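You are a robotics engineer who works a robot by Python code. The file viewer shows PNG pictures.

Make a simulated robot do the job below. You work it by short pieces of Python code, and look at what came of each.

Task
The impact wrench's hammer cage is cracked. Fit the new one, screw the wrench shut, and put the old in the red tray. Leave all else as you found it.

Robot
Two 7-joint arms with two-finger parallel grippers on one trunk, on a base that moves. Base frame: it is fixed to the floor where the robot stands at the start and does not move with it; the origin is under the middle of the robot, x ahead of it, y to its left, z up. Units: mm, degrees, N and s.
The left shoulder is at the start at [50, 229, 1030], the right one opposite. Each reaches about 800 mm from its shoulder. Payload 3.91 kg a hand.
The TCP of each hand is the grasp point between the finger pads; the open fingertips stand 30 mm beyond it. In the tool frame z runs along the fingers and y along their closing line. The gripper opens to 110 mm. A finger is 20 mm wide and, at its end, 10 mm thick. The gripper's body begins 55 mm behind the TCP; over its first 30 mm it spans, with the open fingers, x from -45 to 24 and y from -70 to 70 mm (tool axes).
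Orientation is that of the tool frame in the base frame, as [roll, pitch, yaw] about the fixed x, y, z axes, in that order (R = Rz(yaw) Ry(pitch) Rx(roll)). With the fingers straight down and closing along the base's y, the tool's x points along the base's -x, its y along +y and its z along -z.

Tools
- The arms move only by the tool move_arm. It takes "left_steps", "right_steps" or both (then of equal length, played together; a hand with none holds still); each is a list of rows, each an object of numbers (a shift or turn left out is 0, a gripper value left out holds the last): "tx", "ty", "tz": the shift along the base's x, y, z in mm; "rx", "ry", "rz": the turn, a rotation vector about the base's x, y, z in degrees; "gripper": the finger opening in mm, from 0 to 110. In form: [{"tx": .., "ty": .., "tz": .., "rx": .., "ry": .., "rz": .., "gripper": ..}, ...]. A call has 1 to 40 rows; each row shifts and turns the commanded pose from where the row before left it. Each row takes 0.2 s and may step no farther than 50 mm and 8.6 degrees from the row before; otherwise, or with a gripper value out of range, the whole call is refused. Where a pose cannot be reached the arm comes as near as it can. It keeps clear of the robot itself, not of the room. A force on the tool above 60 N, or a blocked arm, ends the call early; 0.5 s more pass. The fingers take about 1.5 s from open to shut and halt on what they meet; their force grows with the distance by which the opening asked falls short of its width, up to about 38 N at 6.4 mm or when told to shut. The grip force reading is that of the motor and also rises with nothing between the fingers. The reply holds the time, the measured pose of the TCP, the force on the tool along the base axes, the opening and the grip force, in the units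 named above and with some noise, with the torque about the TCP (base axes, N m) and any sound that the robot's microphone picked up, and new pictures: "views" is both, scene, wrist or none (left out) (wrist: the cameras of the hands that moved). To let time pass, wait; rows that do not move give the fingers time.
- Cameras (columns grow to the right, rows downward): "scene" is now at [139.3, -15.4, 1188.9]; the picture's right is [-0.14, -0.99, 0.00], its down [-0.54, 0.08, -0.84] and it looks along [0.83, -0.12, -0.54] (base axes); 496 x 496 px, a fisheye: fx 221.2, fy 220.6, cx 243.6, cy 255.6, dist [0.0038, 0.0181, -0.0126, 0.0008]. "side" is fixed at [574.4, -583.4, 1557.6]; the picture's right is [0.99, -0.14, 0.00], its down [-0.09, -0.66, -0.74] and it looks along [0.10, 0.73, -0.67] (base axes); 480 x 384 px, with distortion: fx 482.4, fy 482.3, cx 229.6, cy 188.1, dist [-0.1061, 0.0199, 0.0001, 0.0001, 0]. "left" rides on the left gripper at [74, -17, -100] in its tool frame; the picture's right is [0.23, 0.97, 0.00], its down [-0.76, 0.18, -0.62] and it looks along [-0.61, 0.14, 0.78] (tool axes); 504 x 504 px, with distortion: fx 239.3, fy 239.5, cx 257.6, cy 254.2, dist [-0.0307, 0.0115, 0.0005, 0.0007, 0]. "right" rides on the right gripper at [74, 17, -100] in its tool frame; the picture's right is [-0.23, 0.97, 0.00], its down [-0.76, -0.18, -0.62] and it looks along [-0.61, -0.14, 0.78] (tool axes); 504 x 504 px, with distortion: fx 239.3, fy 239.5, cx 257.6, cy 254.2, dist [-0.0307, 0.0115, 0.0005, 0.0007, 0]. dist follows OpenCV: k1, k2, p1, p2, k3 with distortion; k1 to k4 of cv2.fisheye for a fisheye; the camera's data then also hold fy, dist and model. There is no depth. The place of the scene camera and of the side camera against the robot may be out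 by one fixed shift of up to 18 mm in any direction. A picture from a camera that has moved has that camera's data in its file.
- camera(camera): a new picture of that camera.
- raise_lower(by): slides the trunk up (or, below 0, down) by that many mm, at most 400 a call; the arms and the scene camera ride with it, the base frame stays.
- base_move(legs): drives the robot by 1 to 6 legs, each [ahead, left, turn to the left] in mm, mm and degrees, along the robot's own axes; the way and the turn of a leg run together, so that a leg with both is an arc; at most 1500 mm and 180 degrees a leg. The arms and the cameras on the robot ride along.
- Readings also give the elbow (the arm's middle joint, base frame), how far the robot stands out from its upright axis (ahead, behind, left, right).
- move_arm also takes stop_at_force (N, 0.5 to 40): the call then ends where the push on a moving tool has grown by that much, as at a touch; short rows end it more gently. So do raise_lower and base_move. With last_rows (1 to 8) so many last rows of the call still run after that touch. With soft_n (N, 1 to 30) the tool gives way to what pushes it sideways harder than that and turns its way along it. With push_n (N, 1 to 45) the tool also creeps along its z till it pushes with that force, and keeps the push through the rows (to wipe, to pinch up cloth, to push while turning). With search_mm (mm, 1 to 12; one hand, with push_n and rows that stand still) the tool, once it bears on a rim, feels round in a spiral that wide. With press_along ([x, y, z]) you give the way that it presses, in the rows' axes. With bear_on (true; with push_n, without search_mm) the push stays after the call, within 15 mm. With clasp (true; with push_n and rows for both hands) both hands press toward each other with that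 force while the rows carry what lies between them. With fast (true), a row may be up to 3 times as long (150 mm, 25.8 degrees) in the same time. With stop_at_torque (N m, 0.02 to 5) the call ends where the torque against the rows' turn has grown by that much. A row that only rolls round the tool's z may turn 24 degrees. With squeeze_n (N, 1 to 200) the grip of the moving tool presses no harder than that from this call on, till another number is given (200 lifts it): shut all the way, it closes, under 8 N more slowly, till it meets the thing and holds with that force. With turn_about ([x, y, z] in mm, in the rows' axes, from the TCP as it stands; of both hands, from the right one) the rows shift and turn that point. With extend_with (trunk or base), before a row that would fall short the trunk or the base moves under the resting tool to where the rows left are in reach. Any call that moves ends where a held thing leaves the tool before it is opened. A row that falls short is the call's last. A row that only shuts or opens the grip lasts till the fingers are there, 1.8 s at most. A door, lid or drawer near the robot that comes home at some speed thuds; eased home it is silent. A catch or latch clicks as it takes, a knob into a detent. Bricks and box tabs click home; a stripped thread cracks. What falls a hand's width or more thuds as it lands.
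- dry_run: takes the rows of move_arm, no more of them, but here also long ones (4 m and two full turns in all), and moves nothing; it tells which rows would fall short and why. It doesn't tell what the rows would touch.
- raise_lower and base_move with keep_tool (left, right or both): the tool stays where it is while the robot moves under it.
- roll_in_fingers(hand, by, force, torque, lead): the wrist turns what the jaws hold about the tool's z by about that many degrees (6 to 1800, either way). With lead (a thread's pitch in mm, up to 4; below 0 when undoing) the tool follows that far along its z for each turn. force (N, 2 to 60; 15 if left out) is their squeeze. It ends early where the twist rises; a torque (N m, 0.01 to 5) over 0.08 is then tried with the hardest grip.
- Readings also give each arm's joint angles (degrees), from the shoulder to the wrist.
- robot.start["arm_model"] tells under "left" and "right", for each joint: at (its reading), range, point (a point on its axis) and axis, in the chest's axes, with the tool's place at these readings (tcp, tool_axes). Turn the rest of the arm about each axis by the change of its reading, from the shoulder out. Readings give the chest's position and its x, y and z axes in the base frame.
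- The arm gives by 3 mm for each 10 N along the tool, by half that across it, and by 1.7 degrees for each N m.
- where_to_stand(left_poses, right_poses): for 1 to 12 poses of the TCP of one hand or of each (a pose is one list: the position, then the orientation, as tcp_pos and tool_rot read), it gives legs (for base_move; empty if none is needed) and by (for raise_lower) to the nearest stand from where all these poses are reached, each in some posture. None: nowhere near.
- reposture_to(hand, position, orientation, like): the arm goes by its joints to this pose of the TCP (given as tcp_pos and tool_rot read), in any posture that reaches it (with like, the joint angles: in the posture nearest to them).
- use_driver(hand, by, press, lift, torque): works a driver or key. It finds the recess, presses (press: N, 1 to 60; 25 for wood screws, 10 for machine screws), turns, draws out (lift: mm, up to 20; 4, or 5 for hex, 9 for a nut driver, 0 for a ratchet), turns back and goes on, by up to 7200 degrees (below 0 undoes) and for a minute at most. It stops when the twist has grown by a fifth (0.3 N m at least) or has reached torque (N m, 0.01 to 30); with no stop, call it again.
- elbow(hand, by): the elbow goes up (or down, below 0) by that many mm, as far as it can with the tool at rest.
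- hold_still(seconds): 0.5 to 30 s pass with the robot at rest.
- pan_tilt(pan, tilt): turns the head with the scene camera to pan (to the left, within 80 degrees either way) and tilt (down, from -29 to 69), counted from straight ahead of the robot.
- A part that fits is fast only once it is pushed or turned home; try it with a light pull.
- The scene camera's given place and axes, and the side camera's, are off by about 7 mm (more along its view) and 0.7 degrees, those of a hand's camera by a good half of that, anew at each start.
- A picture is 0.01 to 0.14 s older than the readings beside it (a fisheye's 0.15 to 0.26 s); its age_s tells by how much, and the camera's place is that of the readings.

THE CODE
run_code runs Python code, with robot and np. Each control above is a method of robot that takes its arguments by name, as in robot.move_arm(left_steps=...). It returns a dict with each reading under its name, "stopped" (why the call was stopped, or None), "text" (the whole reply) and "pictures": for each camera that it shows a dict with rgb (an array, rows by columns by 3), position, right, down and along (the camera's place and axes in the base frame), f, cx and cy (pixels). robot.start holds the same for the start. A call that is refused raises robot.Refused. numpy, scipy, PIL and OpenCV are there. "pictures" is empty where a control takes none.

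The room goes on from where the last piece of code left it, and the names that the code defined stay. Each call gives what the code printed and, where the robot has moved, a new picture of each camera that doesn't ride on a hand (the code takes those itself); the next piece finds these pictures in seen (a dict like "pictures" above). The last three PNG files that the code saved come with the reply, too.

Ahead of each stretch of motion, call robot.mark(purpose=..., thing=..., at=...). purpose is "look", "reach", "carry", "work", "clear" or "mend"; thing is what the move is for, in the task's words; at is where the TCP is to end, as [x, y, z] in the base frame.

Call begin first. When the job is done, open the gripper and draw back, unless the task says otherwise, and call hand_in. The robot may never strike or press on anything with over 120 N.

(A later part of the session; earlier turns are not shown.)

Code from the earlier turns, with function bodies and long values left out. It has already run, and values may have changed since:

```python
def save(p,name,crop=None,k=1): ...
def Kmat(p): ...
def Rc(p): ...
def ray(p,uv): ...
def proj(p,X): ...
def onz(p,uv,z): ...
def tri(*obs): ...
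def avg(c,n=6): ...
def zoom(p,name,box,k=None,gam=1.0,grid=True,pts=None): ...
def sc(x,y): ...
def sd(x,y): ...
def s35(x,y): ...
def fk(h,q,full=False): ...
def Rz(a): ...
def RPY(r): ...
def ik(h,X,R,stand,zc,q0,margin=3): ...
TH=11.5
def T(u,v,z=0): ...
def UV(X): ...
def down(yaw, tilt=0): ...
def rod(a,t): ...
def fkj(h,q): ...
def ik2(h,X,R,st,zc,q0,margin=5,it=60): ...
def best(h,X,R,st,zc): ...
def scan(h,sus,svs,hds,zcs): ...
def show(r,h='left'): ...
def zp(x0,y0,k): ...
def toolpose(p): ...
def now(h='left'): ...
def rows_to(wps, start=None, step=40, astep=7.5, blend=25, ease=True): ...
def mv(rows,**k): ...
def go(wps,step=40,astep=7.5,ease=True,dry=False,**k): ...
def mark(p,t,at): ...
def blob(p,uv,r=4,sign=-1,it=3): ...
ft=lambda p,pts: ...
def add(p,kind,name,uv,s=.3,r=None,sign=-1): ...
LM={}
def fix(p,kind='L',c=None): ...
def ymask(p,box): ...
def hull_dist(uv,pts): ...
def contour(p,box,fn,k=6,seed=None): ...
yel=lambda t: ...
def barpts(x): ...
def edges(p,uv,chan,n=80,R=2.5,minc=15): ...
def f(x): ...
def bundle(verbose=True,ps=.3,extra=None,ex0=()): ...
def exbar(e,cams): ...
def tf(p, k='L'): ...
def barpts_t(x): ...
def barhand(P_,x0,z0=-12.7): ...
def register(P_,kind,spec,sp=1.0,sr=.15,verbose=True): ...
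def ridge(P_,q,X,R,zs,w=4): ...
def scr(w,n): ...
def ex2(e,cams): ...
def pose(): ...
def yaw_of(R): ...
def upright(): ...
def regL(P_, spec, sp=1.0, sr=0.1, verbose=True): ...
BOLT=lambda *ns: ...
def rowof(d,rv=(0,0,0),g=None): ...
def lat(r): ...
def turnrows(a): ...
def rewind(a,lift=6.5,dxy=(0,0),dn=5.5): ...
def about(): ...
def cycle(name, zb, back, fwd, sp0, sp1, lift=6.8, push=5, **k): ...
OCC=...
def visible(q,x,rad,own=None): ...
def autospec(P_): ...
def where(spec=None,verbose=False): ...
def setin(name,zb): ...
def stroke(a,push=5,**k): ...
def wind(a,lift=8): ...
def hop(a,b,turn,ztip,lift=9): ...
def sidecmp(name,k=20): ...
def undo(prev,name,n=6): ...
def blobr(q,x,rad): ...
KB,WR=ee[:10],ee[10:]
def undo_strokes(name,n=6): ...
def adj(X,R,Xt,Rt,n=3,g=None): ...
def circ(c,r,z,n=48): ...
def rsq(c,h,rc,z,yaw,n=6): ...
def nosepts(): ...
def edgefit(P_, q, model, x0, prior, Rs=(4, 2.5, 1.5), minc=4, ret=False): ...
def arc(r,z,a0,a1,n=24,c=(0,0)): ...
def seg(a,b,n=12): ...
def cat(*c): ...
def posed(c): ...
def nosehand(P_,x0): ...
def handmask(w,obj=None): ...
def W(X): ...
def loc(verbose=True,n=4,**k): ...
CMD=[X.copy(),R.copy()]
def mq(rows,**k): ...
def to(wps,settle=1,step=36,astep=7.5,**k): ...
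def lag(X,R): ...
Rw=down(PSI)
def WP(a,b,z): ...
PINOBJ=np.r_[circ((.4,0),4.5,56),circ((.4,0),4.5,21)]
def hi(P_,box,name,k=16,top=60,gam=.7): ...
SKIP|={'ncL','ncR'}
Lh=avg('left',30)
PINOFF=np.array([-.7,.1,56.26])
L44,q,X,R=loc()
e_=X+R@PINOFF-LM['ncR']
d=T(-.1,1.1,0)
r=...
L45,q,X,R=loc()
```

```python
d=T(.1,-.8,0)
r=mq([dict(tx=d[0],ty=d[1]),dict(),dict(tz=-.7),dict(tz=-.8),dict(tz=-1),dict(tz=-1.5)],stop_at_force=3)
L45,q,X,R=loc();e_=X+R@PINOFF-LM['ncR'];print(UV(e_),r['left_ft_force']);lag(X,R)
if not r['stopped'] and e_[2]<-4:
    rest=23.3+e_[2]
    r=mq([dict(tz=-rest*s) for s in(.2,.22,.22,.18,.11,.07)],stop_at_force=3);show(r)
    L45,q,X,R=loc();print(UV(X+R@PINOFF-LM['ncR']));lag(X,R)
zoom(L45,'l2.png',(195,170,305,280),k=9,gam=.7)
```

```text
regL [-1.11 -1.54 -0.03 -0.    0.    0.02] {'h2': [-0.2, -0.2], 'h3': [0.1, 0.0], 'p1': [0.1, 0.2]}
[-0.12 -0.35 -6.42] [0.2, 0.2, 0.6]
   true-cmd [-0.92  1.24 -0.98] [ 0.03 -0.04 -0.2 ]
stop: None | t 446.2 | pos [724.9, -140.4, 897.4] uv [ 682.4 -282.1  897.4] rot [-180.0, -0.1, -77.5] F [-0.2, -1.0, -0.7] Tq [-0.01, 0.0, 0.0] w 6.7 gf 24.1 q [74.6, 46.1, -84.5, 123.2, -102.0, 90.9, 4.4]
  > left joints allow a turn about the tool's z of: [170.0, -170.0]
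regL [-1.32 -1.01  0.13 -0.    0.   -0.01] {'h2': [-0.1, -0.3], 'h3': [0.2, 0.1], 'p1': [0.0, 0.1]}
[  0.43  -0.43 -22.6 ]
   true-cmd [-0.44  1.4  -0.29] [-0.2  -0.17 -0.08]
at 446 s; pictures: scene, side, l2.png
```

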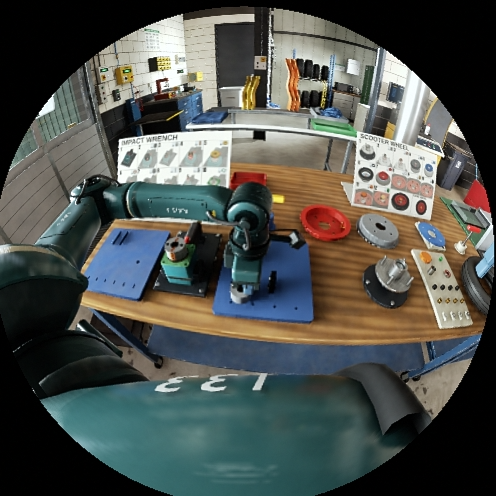

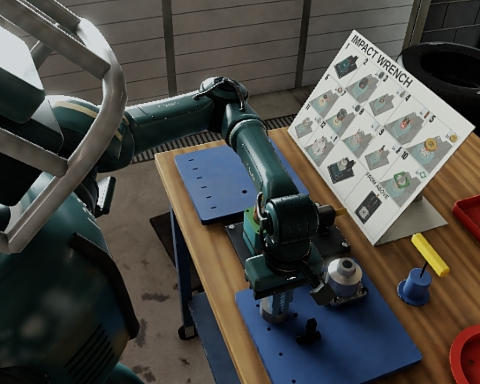

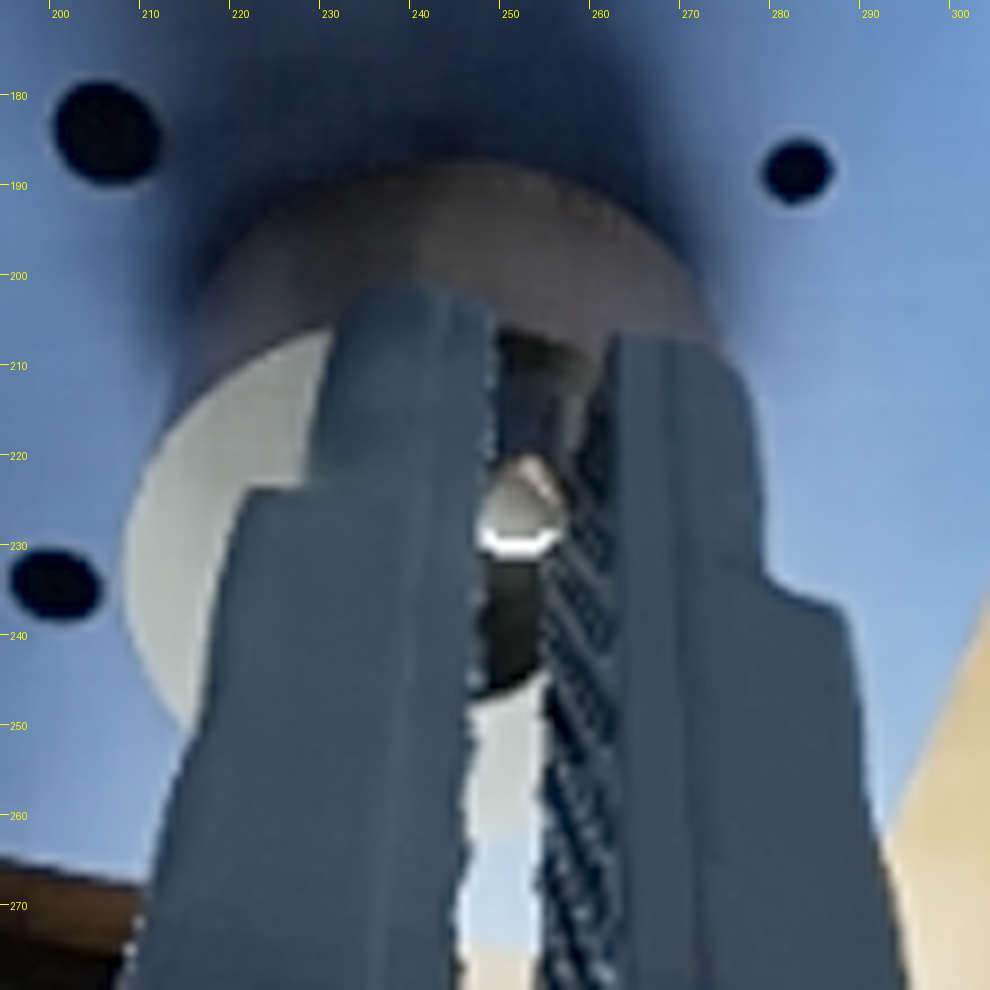

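```python
mark('clear','hammer pin',CMD[0]+[0,0,25])
r=mq([dict(tz=-.7),dict(gripper=18)]);handmask(18)
OCC['npinR']=('cyl',LM['ncR'][:2],4,863,875)
L46=avg('left',4)
tgt=np.r_[WR[:2],950]+T(1.0,.5,0)
mark('reach','old hammer cage',np.r_[WR[:2],948.5])
r=to([(np.r_[CMD[0][:2],925],None,None),(T(705,-190,990),None,62),(np.r_[tgt[:2],992],Rw,62),(tgt,None,62)],settle=2);show(r);handmask(62)
L47,q,X,R=loc();print(W(X));lag(X,R)
zoom(L46,'l2.png',(195,170,305,280),k=9,gam=.7)
zoom(L47,'l.png',(185,135,335,275),k=7,gam=.7,pts=proj(q,circ(WR,24,937.5)))
```

```text
stop: None | t 449.2 | pos [737.4, 41.1, 949.3] uv [ 730.8 -106.7  949.3] rot [-180.0, -0.1, -77.5] F [0.9, 0.4, -0.1] Tq [-0.01, -0.01, -0.01] w 62.2 gf 0.1 q [75.4, 78.9, -75.3, 123.6, -92.0, 91.7, -27.7]
  > left joints allow a turn about the tool's z of: [140.0, -200.0]
regL [ 0.35 -0.26 -0.39 -0.02  0.    0.02] {'rot': [0.0, -0.0], 'v0': [0.1, -0.1], 'gNR': [-0.0, 0.0], 'gFR': [-0.0, -0.0]}
[  1.09   1.34 949.58]
   true-cmd [ 0.06  0.86 -0.42] [-0.06  0.04 -0.09]
at 449 s; pictures: scene, side, l2.png, l.png
```

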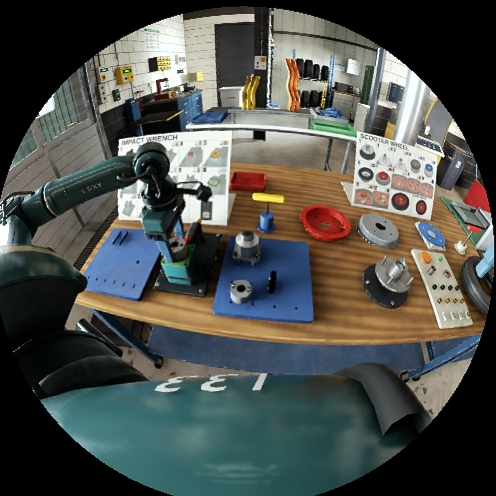

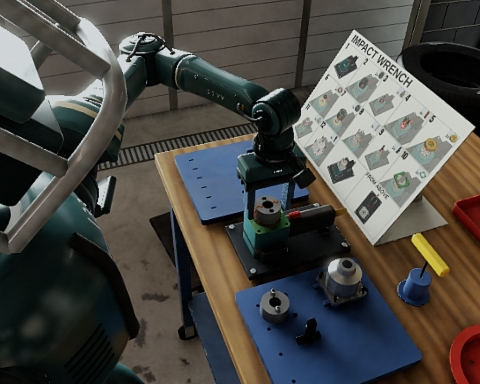

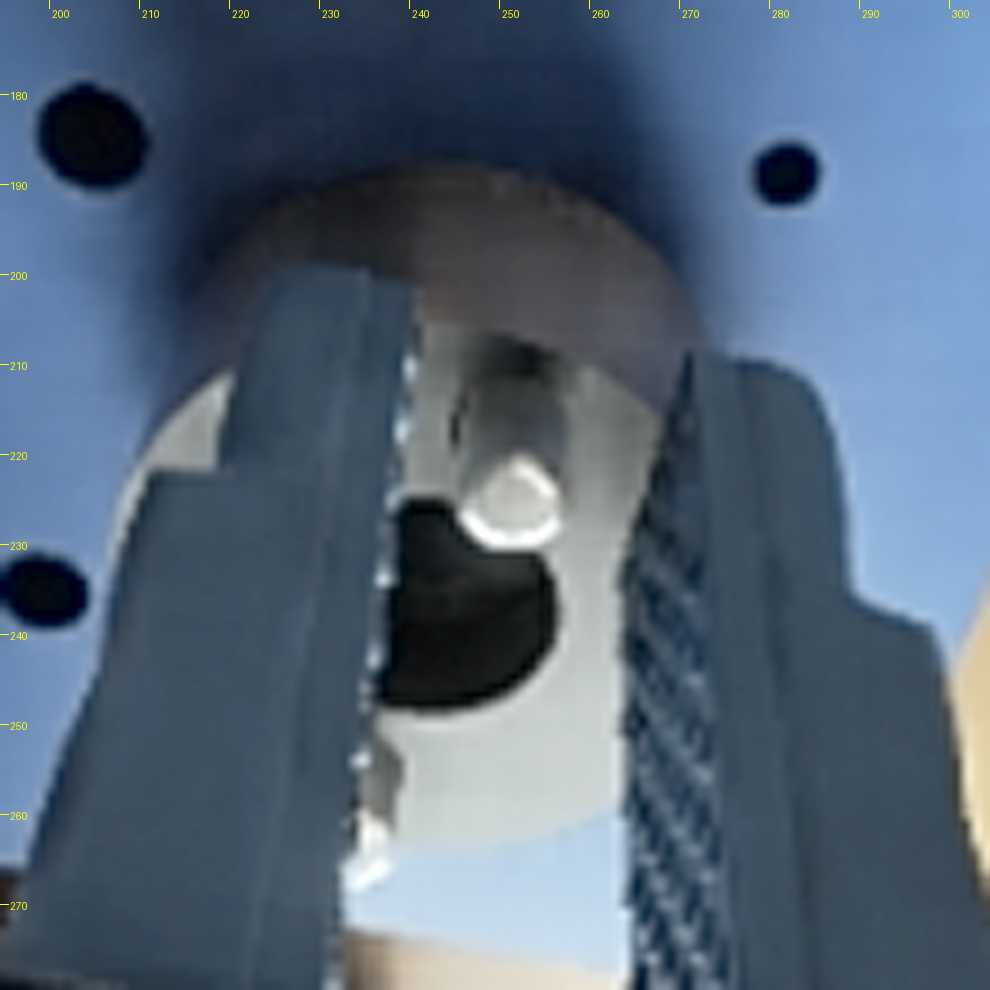

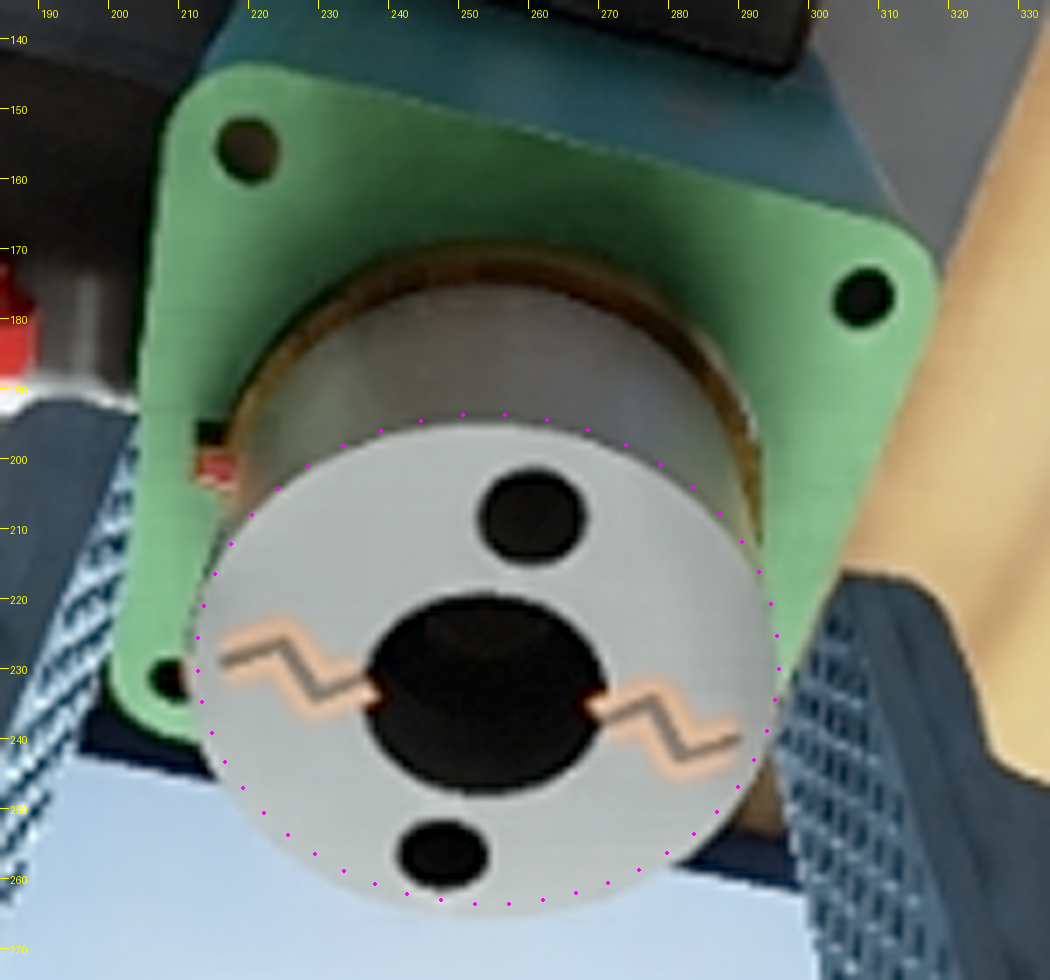

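```python
def cagemodel(x):
    c=cat(arc(x[6],0,-180,172,46),arc(x[7],0,-60,60,8),arc(x[7],0,120,240,8),arc(x[8],0,-180,150,12,(x[9],0)),arc(x[8],0,-180,150,12,(-x[9],0)))
    return posed(c)(x)
x,info=edgefit(L47,tf(L47),cagemodel,[1.3,1.0,12,0,0,0,24.2,9.6,4.2,17.2],[3,3,.5,.3,.3,3,1,1,1,1]);print(x,info);CG=x[6:].copy()
d=R@np.r_[x[:2],0]*.8
r=mq([rowof(d+[0,0,-.8],g=55),dict(),dict(gripper=0)],squeeze_n=30);show(r)
CAGEOBJ=np.r_[circ((0,0),25,10),circ((0,0),25,40)];handmask(48,CAGEOBJ)
L48,q,X,R=loc();print(W(X));lag(X,R);CAGEPOSE=(X.copy(),R.copy())
def cagehand(P_,x0,pins=False):
    c=cat(arc(CG[0],0,-62,55,22),arc(CG[0],0,125,235,16),arc(CG[1],0,-60,60,8),arc(CG[1],0,120,240,8)) 
    if not pins: c=cat(c,arc(CG[2],0,-180,150,12,(CG[3],0)),arc(CG[2],0,-180,150,12,(-CG[3],0)))
    return edgefit(P_,tf(P_),posed(c),x0,[3,3,1,.5,.5,3])
OLDH,info=cagehand(L48,[0,0,11.3,0,0,0]);print(OLDH,info)
mark('carry','old hammer cage',T(790,-385,875))
r=mq([dict(tz=1.5)]*3+[dict(tz=4)]*7,stop_at_force=10);show(r)
L49,q,X,R=loc();print(W(X),cagehand(L49,OLDH));lag(X,R)
S_=avg('side',10);C_=avg('scene',8)
zoom(L49,'l.png',(185,125,335,275),k=7,gam=.7);zoom(S_,'sd.png',(238,172,298,240),k=15,gam=.6);zoom(C_,'sc.png',(155,220,200,275),k=18,gam=.7)
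```

```text
[-0.03  1.06 11.95 -0.02  0.09 -0.52 24.61 10.1   4.03 17.25] (85, 0.1)
stop: None | t 450.1 | pos [736.4, 41.9, 948.7] uv [ 730.  -105.8  948.7] rot [-180.0, -0.2, -77.5] F [-0.2, 0.3, -0.3] Tq [0.02, 0.04, 0.02] w 48.7 gf 30.3 q [75.4, 78.9, -75.3, 123.8, -92.0, 91.7, -27.6]
  > left joints allow a turn about the tool's z of: [140.0, -200.0]
regL [-0.63 -0.57  1.   -0.01  0.01 -0.  ] {'gNR': [0.1, 0.0], 'gFR': [-0.1, -0.0]}
[  0.45   1.19 949.36]
   true-cmd [0.28 0.69 0.16] [-0.11 -0.02 -0.2 ]
[ 0.03  0.07 12.03 -0.01  0.21 -0.19] (78, 0.09)
stop: None | t 452.5 | pos [735.9, 41.1, 982.5] uv [ 729.3 -106.4  982.5] rot [-180.0, -0.2, -77.5] F [0.4, -0.2, -3.6] Tq [0.01, -0.01, 0.03] w 48.7 gf 30.4 q [78.6, 78.5, -72.1, 123.7, -88.1, 96.8, -27.1]
  > left joints allow a turn about the tool's z of: [140.0, -190.0]
regL [-0.12 -0.96 -0.16 -0.01  0.    0.02] {'rot': [0.0, -0.0], 'v1': [0.1, 0.0], 'gNR': [0.0, -0.1], 'gFR': [-0.0, 0.0]}
[  0.2    0.56 982.4 ] (array([ 0.02,  0.08, 12.06, -0.04,  0.21, -0.19]), (77, 0.1))
   true-cmd [0.04 0.06 0.69] [-0.09 -0.08 -0.15]
at 453 s; pictures: scene, side, l.png, sd.png, sc.png
```

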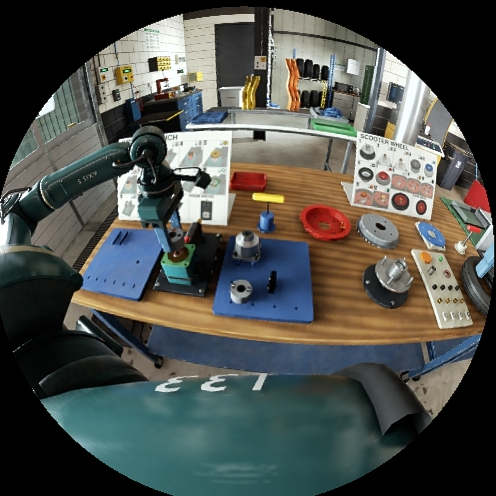

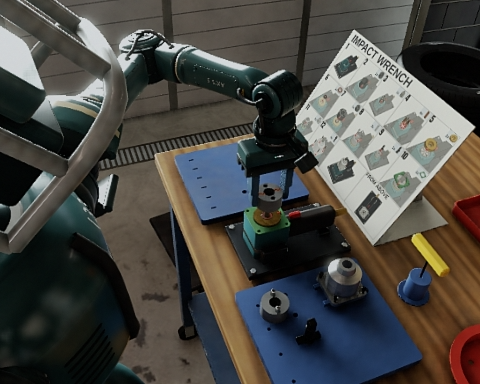

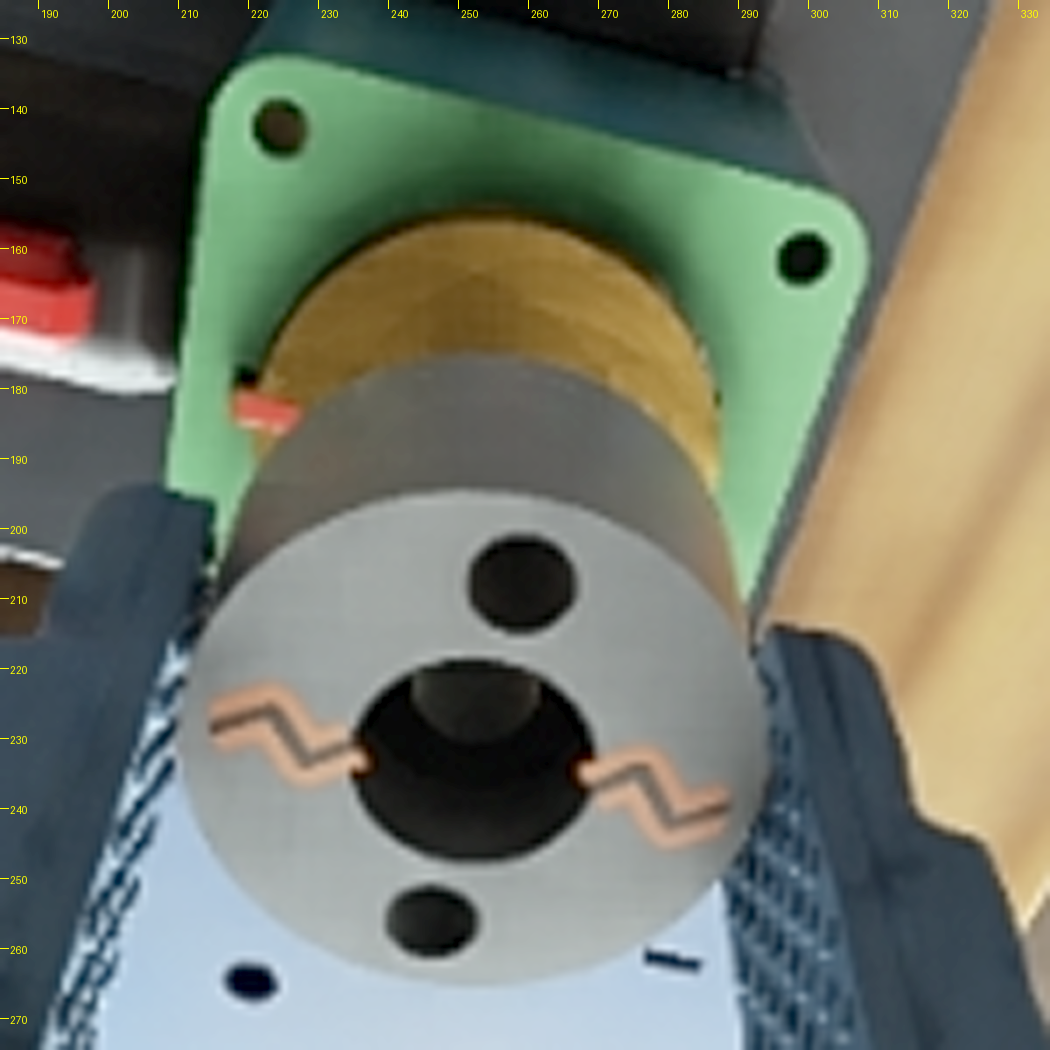

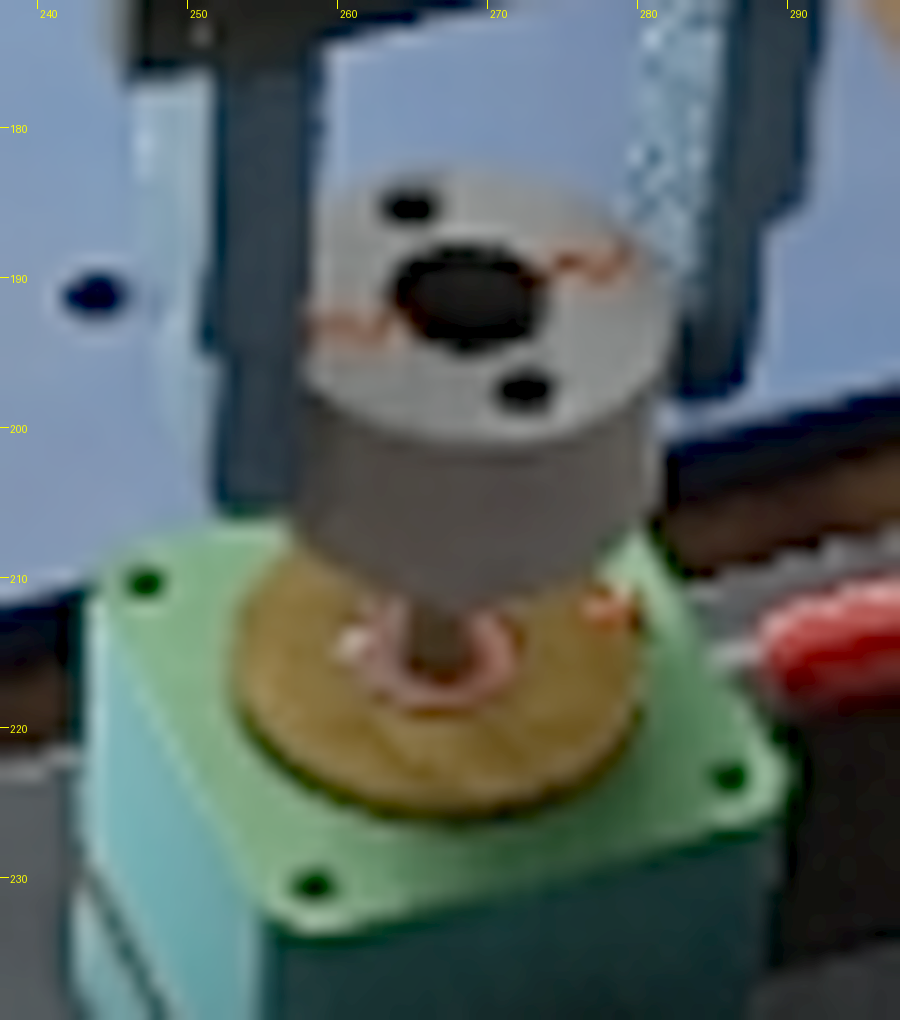

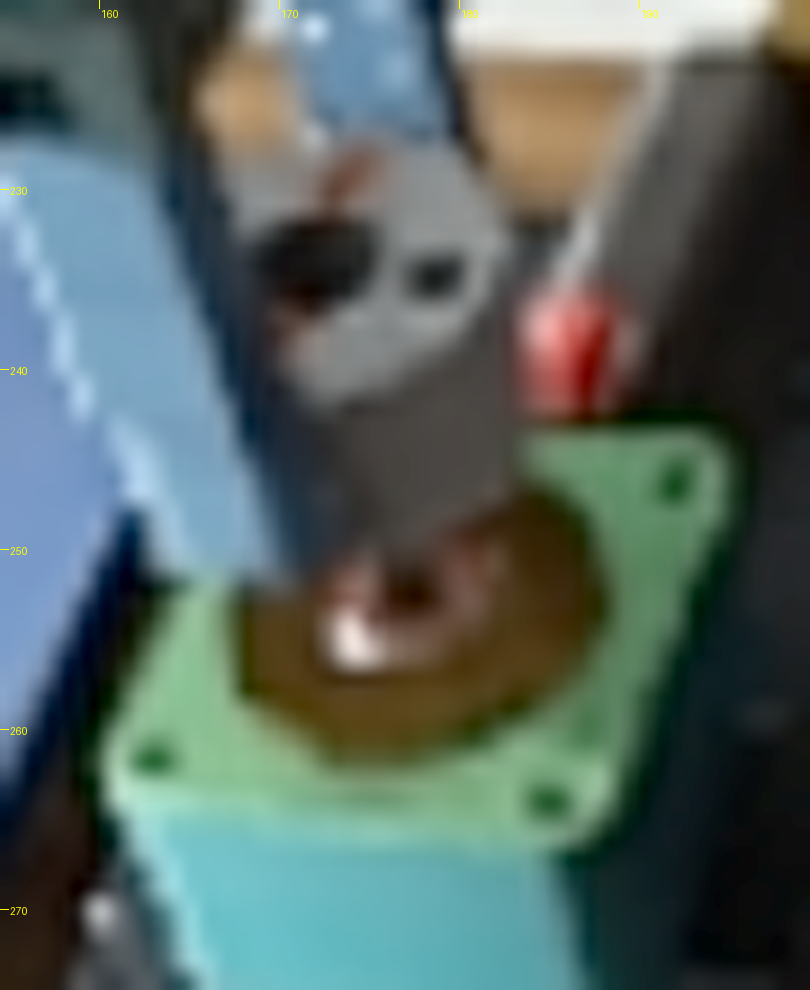

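```python
PARK=T(790,-385,835.9)
r=to([(T(740,-170,988),None,None),(T(785,-360,975),None,None),(PARK+[0,0,75],None,None),(PARK+[0,0,47],None,None)],settle=0,step=36)
r=mq([dict(tz=-2.5)]*2+[dict(tz=-1.5)]*3,stop_at_force=4.5);show(r)
S50=avg('side',12);C50=avg('scene',12)
zoom(S50,'sd.png',(243,190,293,240),k=18,gam=.7);zoom(C50,'sc.png',(158,232,200,275),k=20,gam=.7)
```

```text
! stopped in row 5 (left hand): the force on the tool changed by as much as was asked; the commanded pose now lies on the row's line, as far along as the tool got ["stopped in row 5 (left hand): the force on the tool changed by as much as was asked; the commanded pose now lies on the row's line, as far along as the tool got"]
stop: stopped in row 5 (left hand): the force on the tool changed by as much as was asked; the commanded pose now lies on the row's line, as far along as the tool got | t 457.1 | pos [850.7, -219.2, 875.1] uv [ 789.9 -384.4  875.1] rot [-180.0, -0.2, -77.6] F [0.3, -0.4, -3.7] Tq [-0.04, -0.04, 0.02] w 48.7 gf 29.8 q [75.0, 24.3, -84.1, 86.1, -103.5, 88.6, -10.9]
  > left joints allow a turn about the tool's z of: [160.0, -200.0]
  > stopped in row 5 (left hand): the force on the tool changed by as much as was asked; the commanded pose now lies on the row's line, as far along as the tool got
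at 457 s; pictures: scene, side, sd.png, sc.png
```

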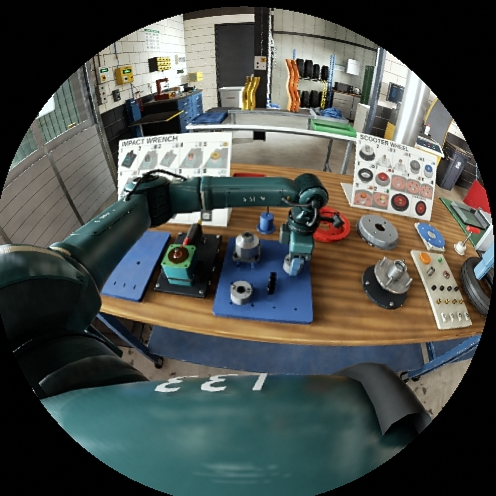

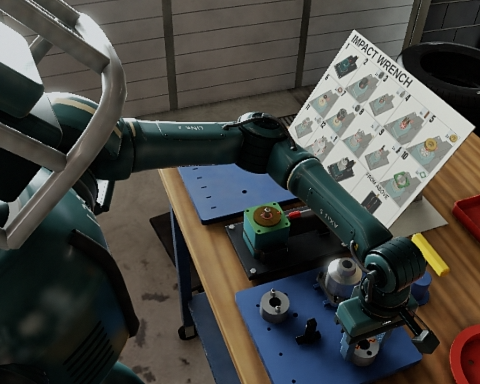

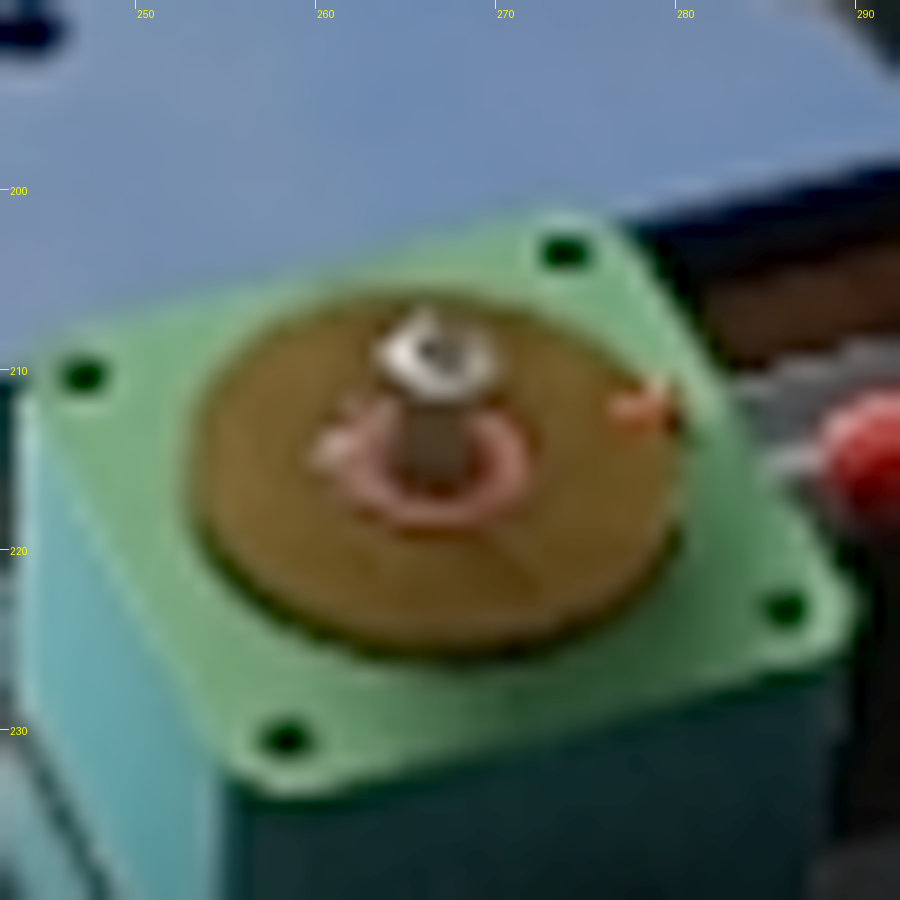

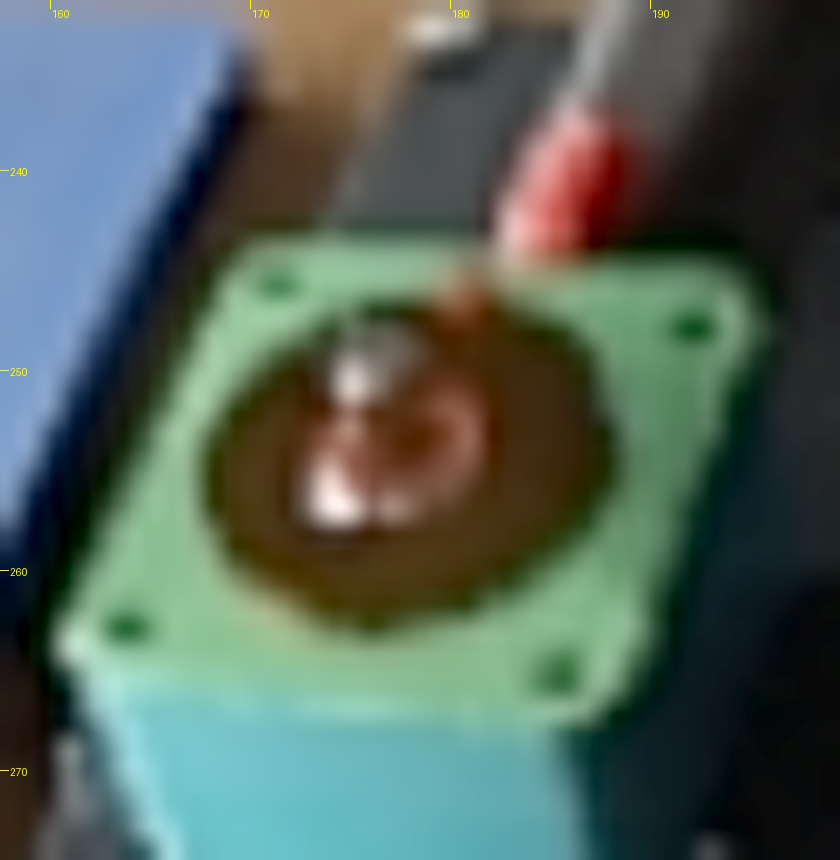

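```python
r=mq([dict(tz=-.9),dict(gripper=62)]);show(r)
OCC['oldcage']=('cyl',PARK[:2],25,835,864);OCC['shaft']=('cyl',WR[:2],5,905,926)
Rn=down(TH+80.7);NC=T(685.3,-263.8,863.85);tgt=NC+[0,0,13]
mark('reach','new hammer cage',tgt)
r=to([(np.r_[CMD[0][:2],925],None,None),(T(740,-325,940),None,None),(np.r_[tgt[:2],925],Rn,62),(tgt,None,62)],settle=2,step=32);show(r);handmask(62)
L51,q,X,R=loc();print(UV(X));lag(X,R)
def cagehand(P_,x0,pins=False,ret=False):
    c=cat(arc(CG[0],0,-62,55,22),arc(CG[0],0,125,150,6),arc(CG[0],0,205,235,6),arc(CG[1],0,40,140,10),arc(CG[1],0,160,320,14))
    if not pins: c=cat(c,arc(CG[2],0,-180,150,12,(CG[3],0)),arc(CG[2],0,-180,150,12,(-CG[3],0)))
    else: c=cat(c,arc(3.85,-9.7,-180,150,12,(CG[3],0)),arc(3.85,-9.7,-180,150,12,(-CG[3],0)))
    o=edgefit(P_,tf(P_),posed(c),x0,[3,3,1,.5,.5,3]);return (*o,posed(c)(o[0])[0]) if ret else o
x,info,pts=cagehand(L51,np.r_[(NC-X)@R,0,0,0],True,True);print(x,info)
zoom(L51,'l.png',(185,155,325,295),k=7,gam=.7,pts=proj(tf(L51),pts))
```

```text
stop: None | t 457.8 | pos [849.6, -218.9, 873.1] uv [ 788.9 -383.9  873.1] rot [-180.0, -0.2, -77.6] F [-0.1, 0.0, 0.3] Tq [-0.01, 0.02, 0.0] w 61.9 gf 0.1 q [74.9, 24.3, -84.1, 86.0, -103.6, 88.5, -11.0]
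  > left joints allow a turn about the tool's z of: [160.0, -200.0]
stop: None | t 460.4 | pos [722.0, -121.5, 874.9] uv [ 683.3 -263.   874.9] rot [180.0, 0.0, -88.1] F [-0.2, 0.3, -0.1] Tq [0.02, -0.01, 0.0] w 61.9 gf 0.0 q [69.7, 49.6, -84.4, 123.6, -106.3, 89.0, -9.0]
  > left joints allow a turn about the tool's z of: [160.0, -190.0]
regL [-0.95  0.63  0.05 -0.    0.   -0.05] {'h2': [-0.3, -0.0], 'h3': [0.2, 0.1]}
[ 683.83 -263.04  875.47]
   true-cmd [-1.47  0.76 -1.38] [ 0.02 -0.03 -0.33]
[ 0.41 -1.45 12.29  0.19  0.03 -0.59] (77, 0.12)
at 460 s; pictures: scene, side, l.png
```

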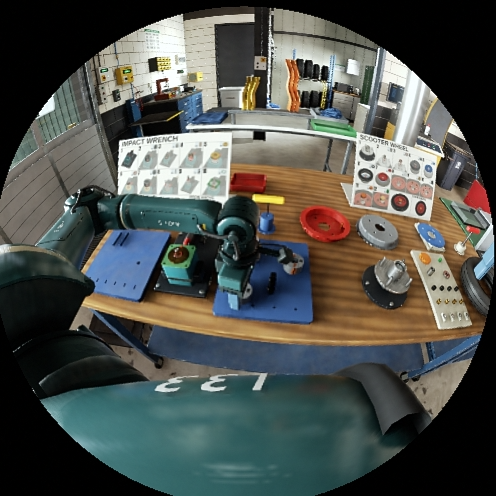

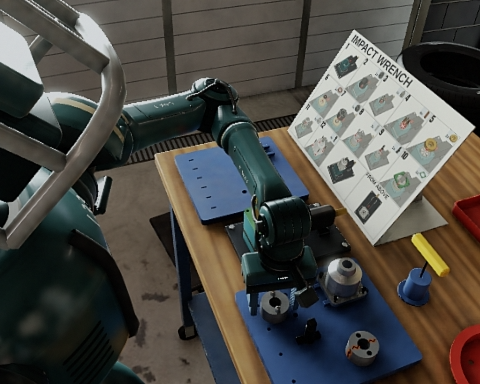

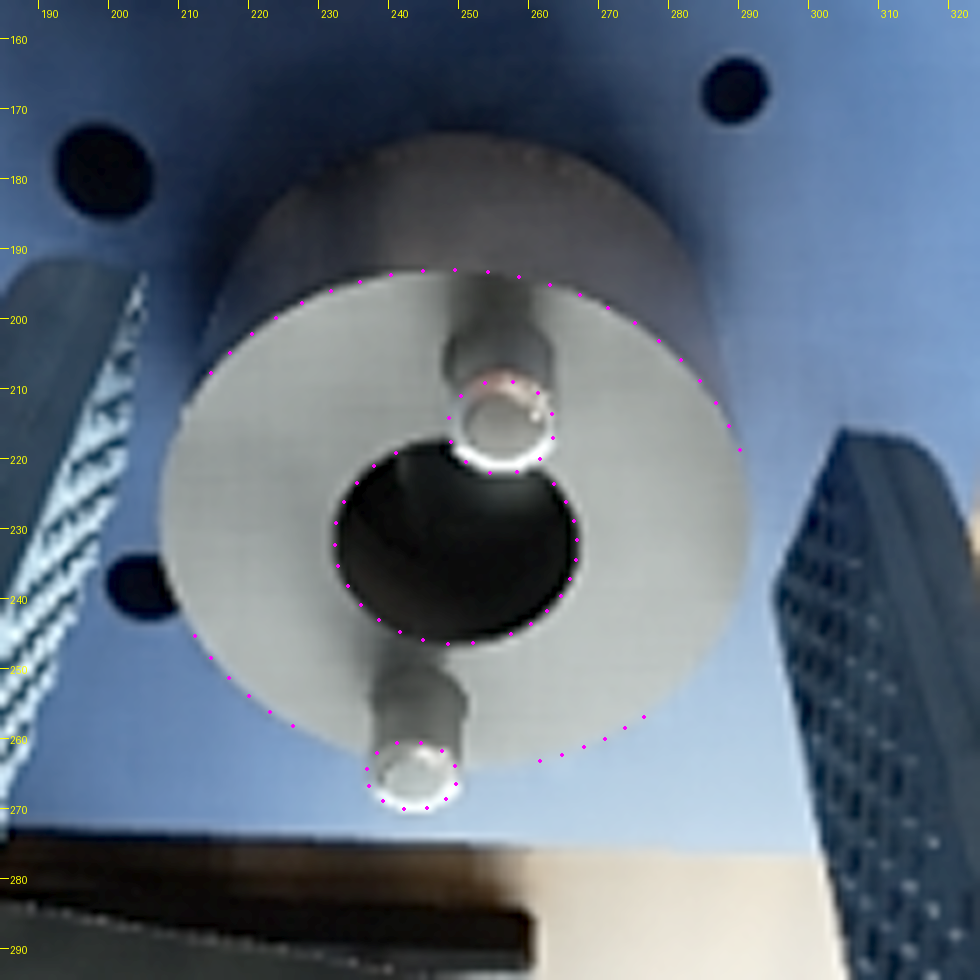

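```python
d=R@np.r_[x[:2],0]*.7
r=mq([rowof(d,g=55),dict(),dict(gripper=0)],squeeze_n=30);show(r);handmask(48,CAGEOBJ)
mark('carry','new hammer cage',np.r_[WR[:2],949])
r=mq([dict(tz=4),dict(tz=10),dict(tz=14)]);show(r)
L52=avg('left',4);NEWH,info,pts=cagehand(L52,[0,0,12.2,0,0,0],True,True);print(NEWH,info)
zoom(L52,'l2.png',(185,155,325,295),k=6,gam=.7,pts=proj(tf(L52),pts))
```

```text
stop: None | t 461.7 | pos [724.9, -121.9, 876.1] uv [ 686.  -264.   876.1] rot [-180.0, 0.1, -87.9] F [0.2, -0.1, -0.1] Tq [-0.06, 0.0, -0.04] w 49.0 gf 30.0 q [69.9, 49.4, -84.2, 123.4, -106.1, 89.1, -9.0]
  > left joints allow a turn about the tool's z of: [160.0, -190.0]
stop: None | t 462.8 | pos [724.3, -120.5, 905.1] uv [ 685.7 -262.5  905.1] rot [-180.0, 0.1, -87.9] F [0.0, 0.3, -4.2] Tq [0.05, 0.01, 0.01] w 49.0 gf 29.8 q [72.7, 49.8, -81.7, 124.7, -102.0, 92.1, -8.6]
  > left joints allow a turn about the tool's z of: [160.0, -180.0]
[-0.03  0.09 13.38  0.15 -0.06 -0.08] (75, 0.16)
at 463 s; pictures: scene, side, l2.png
```

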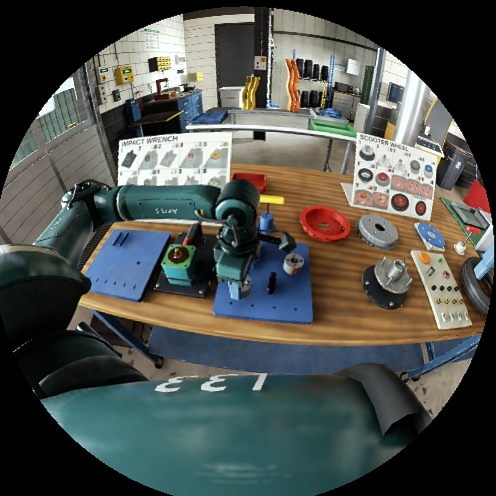

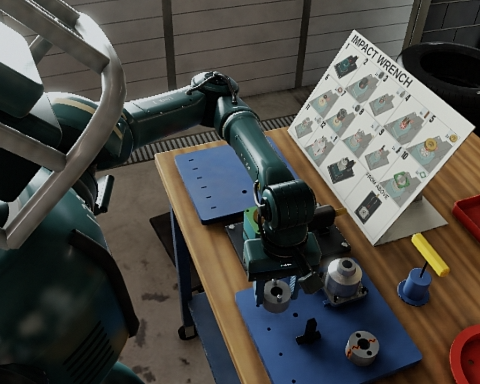

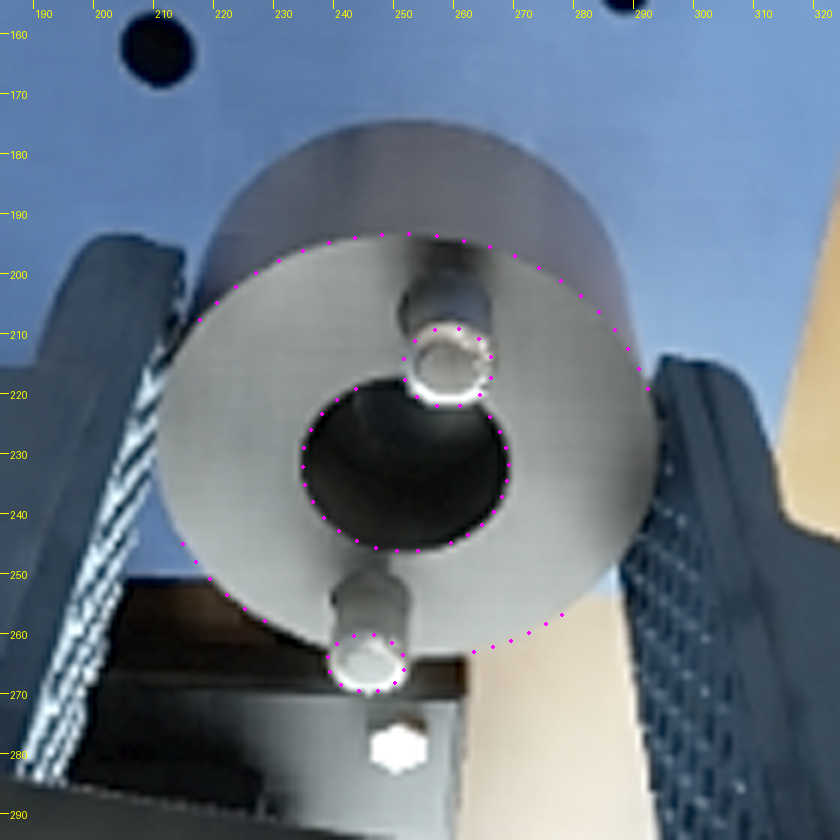

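```python
OCC.pop('cage');OCC.pop('npinL');OCC.pop('npinR');SKIP|={'nc','ncL','ncR'};SKIP-={'p2'}
tgt=WP(.4,1.0,972)
r=to([(T(695,-225,985),None,None),(np.r_[tgt[:2],992],Rw,None),(tgt,None,None)],settle=2,step=30);show(r)
L53,q,X,R=loc();print(W(X),cagehand(L53,NEWH,True));lag(X,R)
zoom(L53,'l.png',(185,125,335,275),k=7,gam=.7)
```

```text
stop: None | t 465.0 | pos [735.5, 40.6, 971.3] uv [ 728.8 -106.9  971.3] rot [179.8, 0.1, -77.4] F [-0.2, -0.8, -3.8] Tq [0.02, -0.01, 0.0] w 49.0 gf 30.4 q [75.5, 78.4, -71.8, 123.9, -90.1, 95.2, -26.9]
  > left joints allow a turn about the tool's z of: [140.0, -190.0]
regL [-1.08 -0.44 -0.62 -0.    0.    0.01] {'rot': [0.0, 0.1], 'v1': [-0.0, -0.1], 'gNR': [-0.0, -0.1], 'gFR': [0.1, 0.0]}
[ -0.65   0.45 972.08] (array([-0.25,  0.16, 13.81,  0.13, -0.06,  0.04]), (77, 0.17))
   true-cmd [-1.04 -0.57  0.08] [ 0.19  0.31 -0.01]
at 465 s; pictures: scene, side, l.png
```

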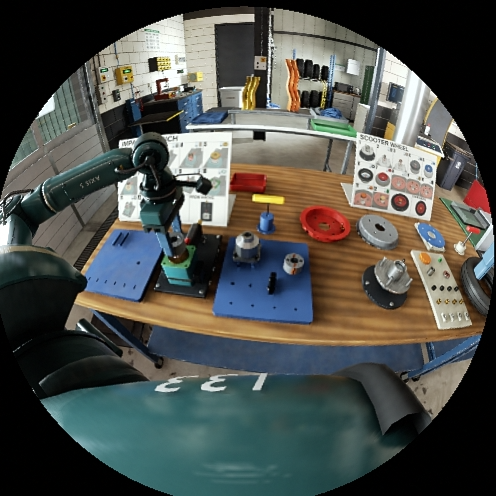

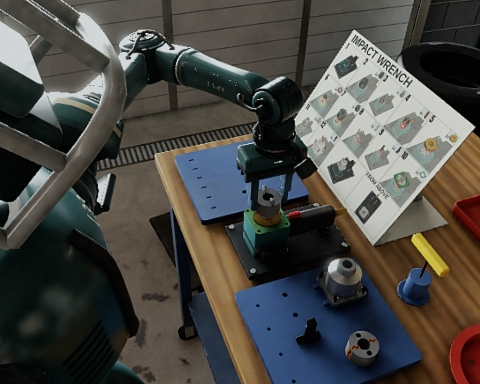

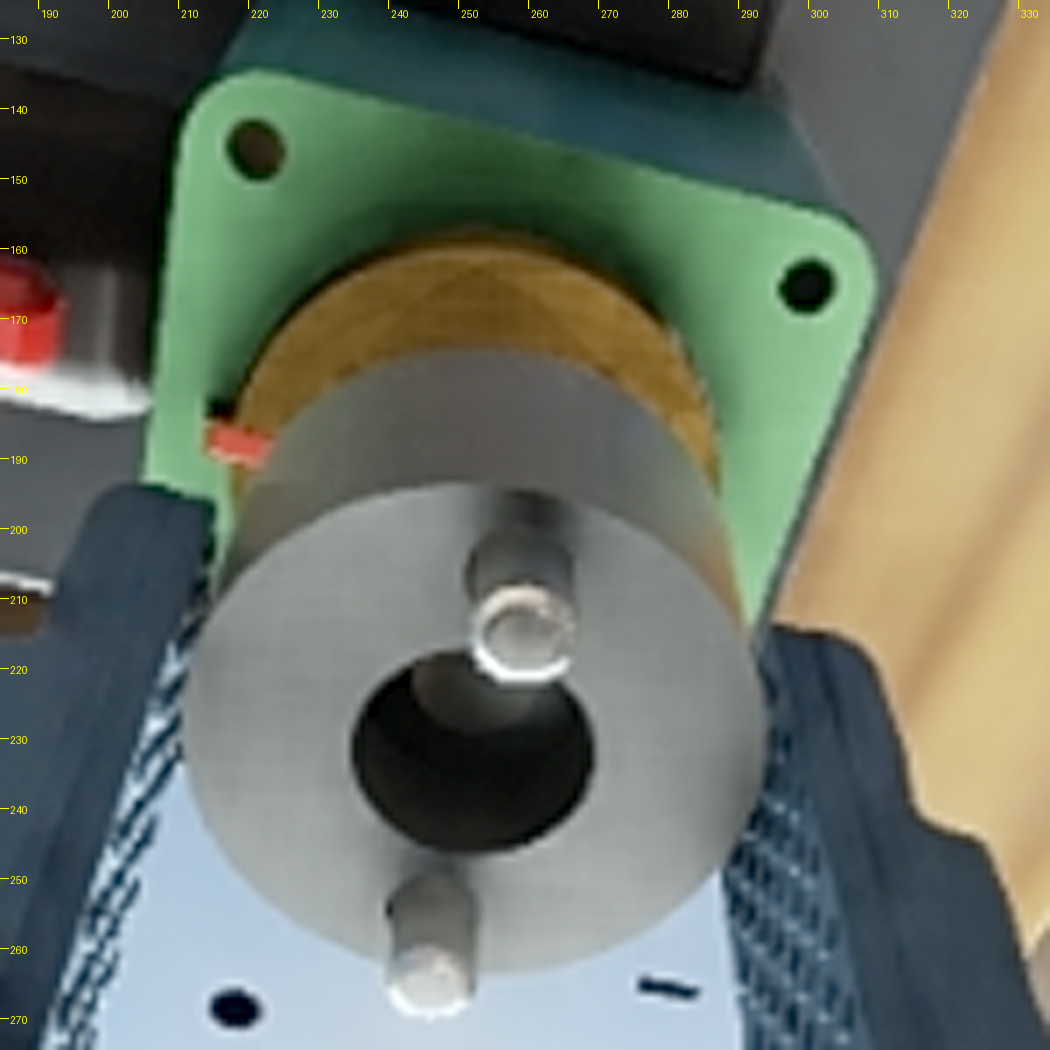

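```python
d=WP(.7,.3,0)-WP(0,0,0)
r=mq([dict(tx=d[0],ty=d[1],tz=-.8,rx=-.1,ry=-.15),dict(tz=-1),dict(tz=-1.2),dict(tz=-1.5),dict(tz=-1.5),dict(tz=-2)]+[dict(tz=-3)]*3+[dict(tz=-2),dict(tz=-1.5),dict(tz=-1.5),dict(tz=-1)],stop_at_force=6);show(r)
L54,q,X,R=loc();x,info=cagehand(L54,NEWH,True);print(W(X),x,info,'cage top',W(X+R@x[:3]));lag(X,R)
```

```text
! stopped in row 13 (left hand): the force on the tool changed by as much as was asked; the commanded pose now lies on the row's line, as far along as the tool got ["stopped in row 13 (left hand): the force on the tool changed by as much as was asked; the commanded pose now lies on the row's line, as far along as the tool got"]
stop: stopped in row 13 (left hand): the force on the tool changed by as much as was asked; the commanded pose now lies on the row's line, as far along as the tool got | t 468.3 | pos [736.7, 41.6, 951.4] uv [ 730.2 -106.1  951.4] rot [180.0, -0.3, -77.4] F [-0.1, -0.3, -2.0] Tq [0.04, 0.05, 0.0] w 49.0 gf 30.0 q [72.8, 78.7, -73.1, 123.6, -92.5, 91.8, -27.6]
  > left joints allow a turn about the tool's z of: [140.0, -200.0]
  > stopped in row 13 (left hand): the force on the tool changed by as much as was asked; the commanded pose now lies on the row's line, as far along as the tool got
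regL [-0.86  0.09  0.27  0.02  0.01 -0.01] {'rot': [-0.0, 0.1], 'gNR': [-0.0, 0.0], 'gFR': [0.0, -0.0]}
[  0.72   0.98 951.45] [-0.17  0.16 13.73  0.18  0.01  0.02] (79, 0.19) cage top [  0.54   1.11 937.72]
   true-cmd [-0.37 -0.32 -0.19] [-0.1   0.21 -0.  ]
at 468 s; pictures: scene, side
```

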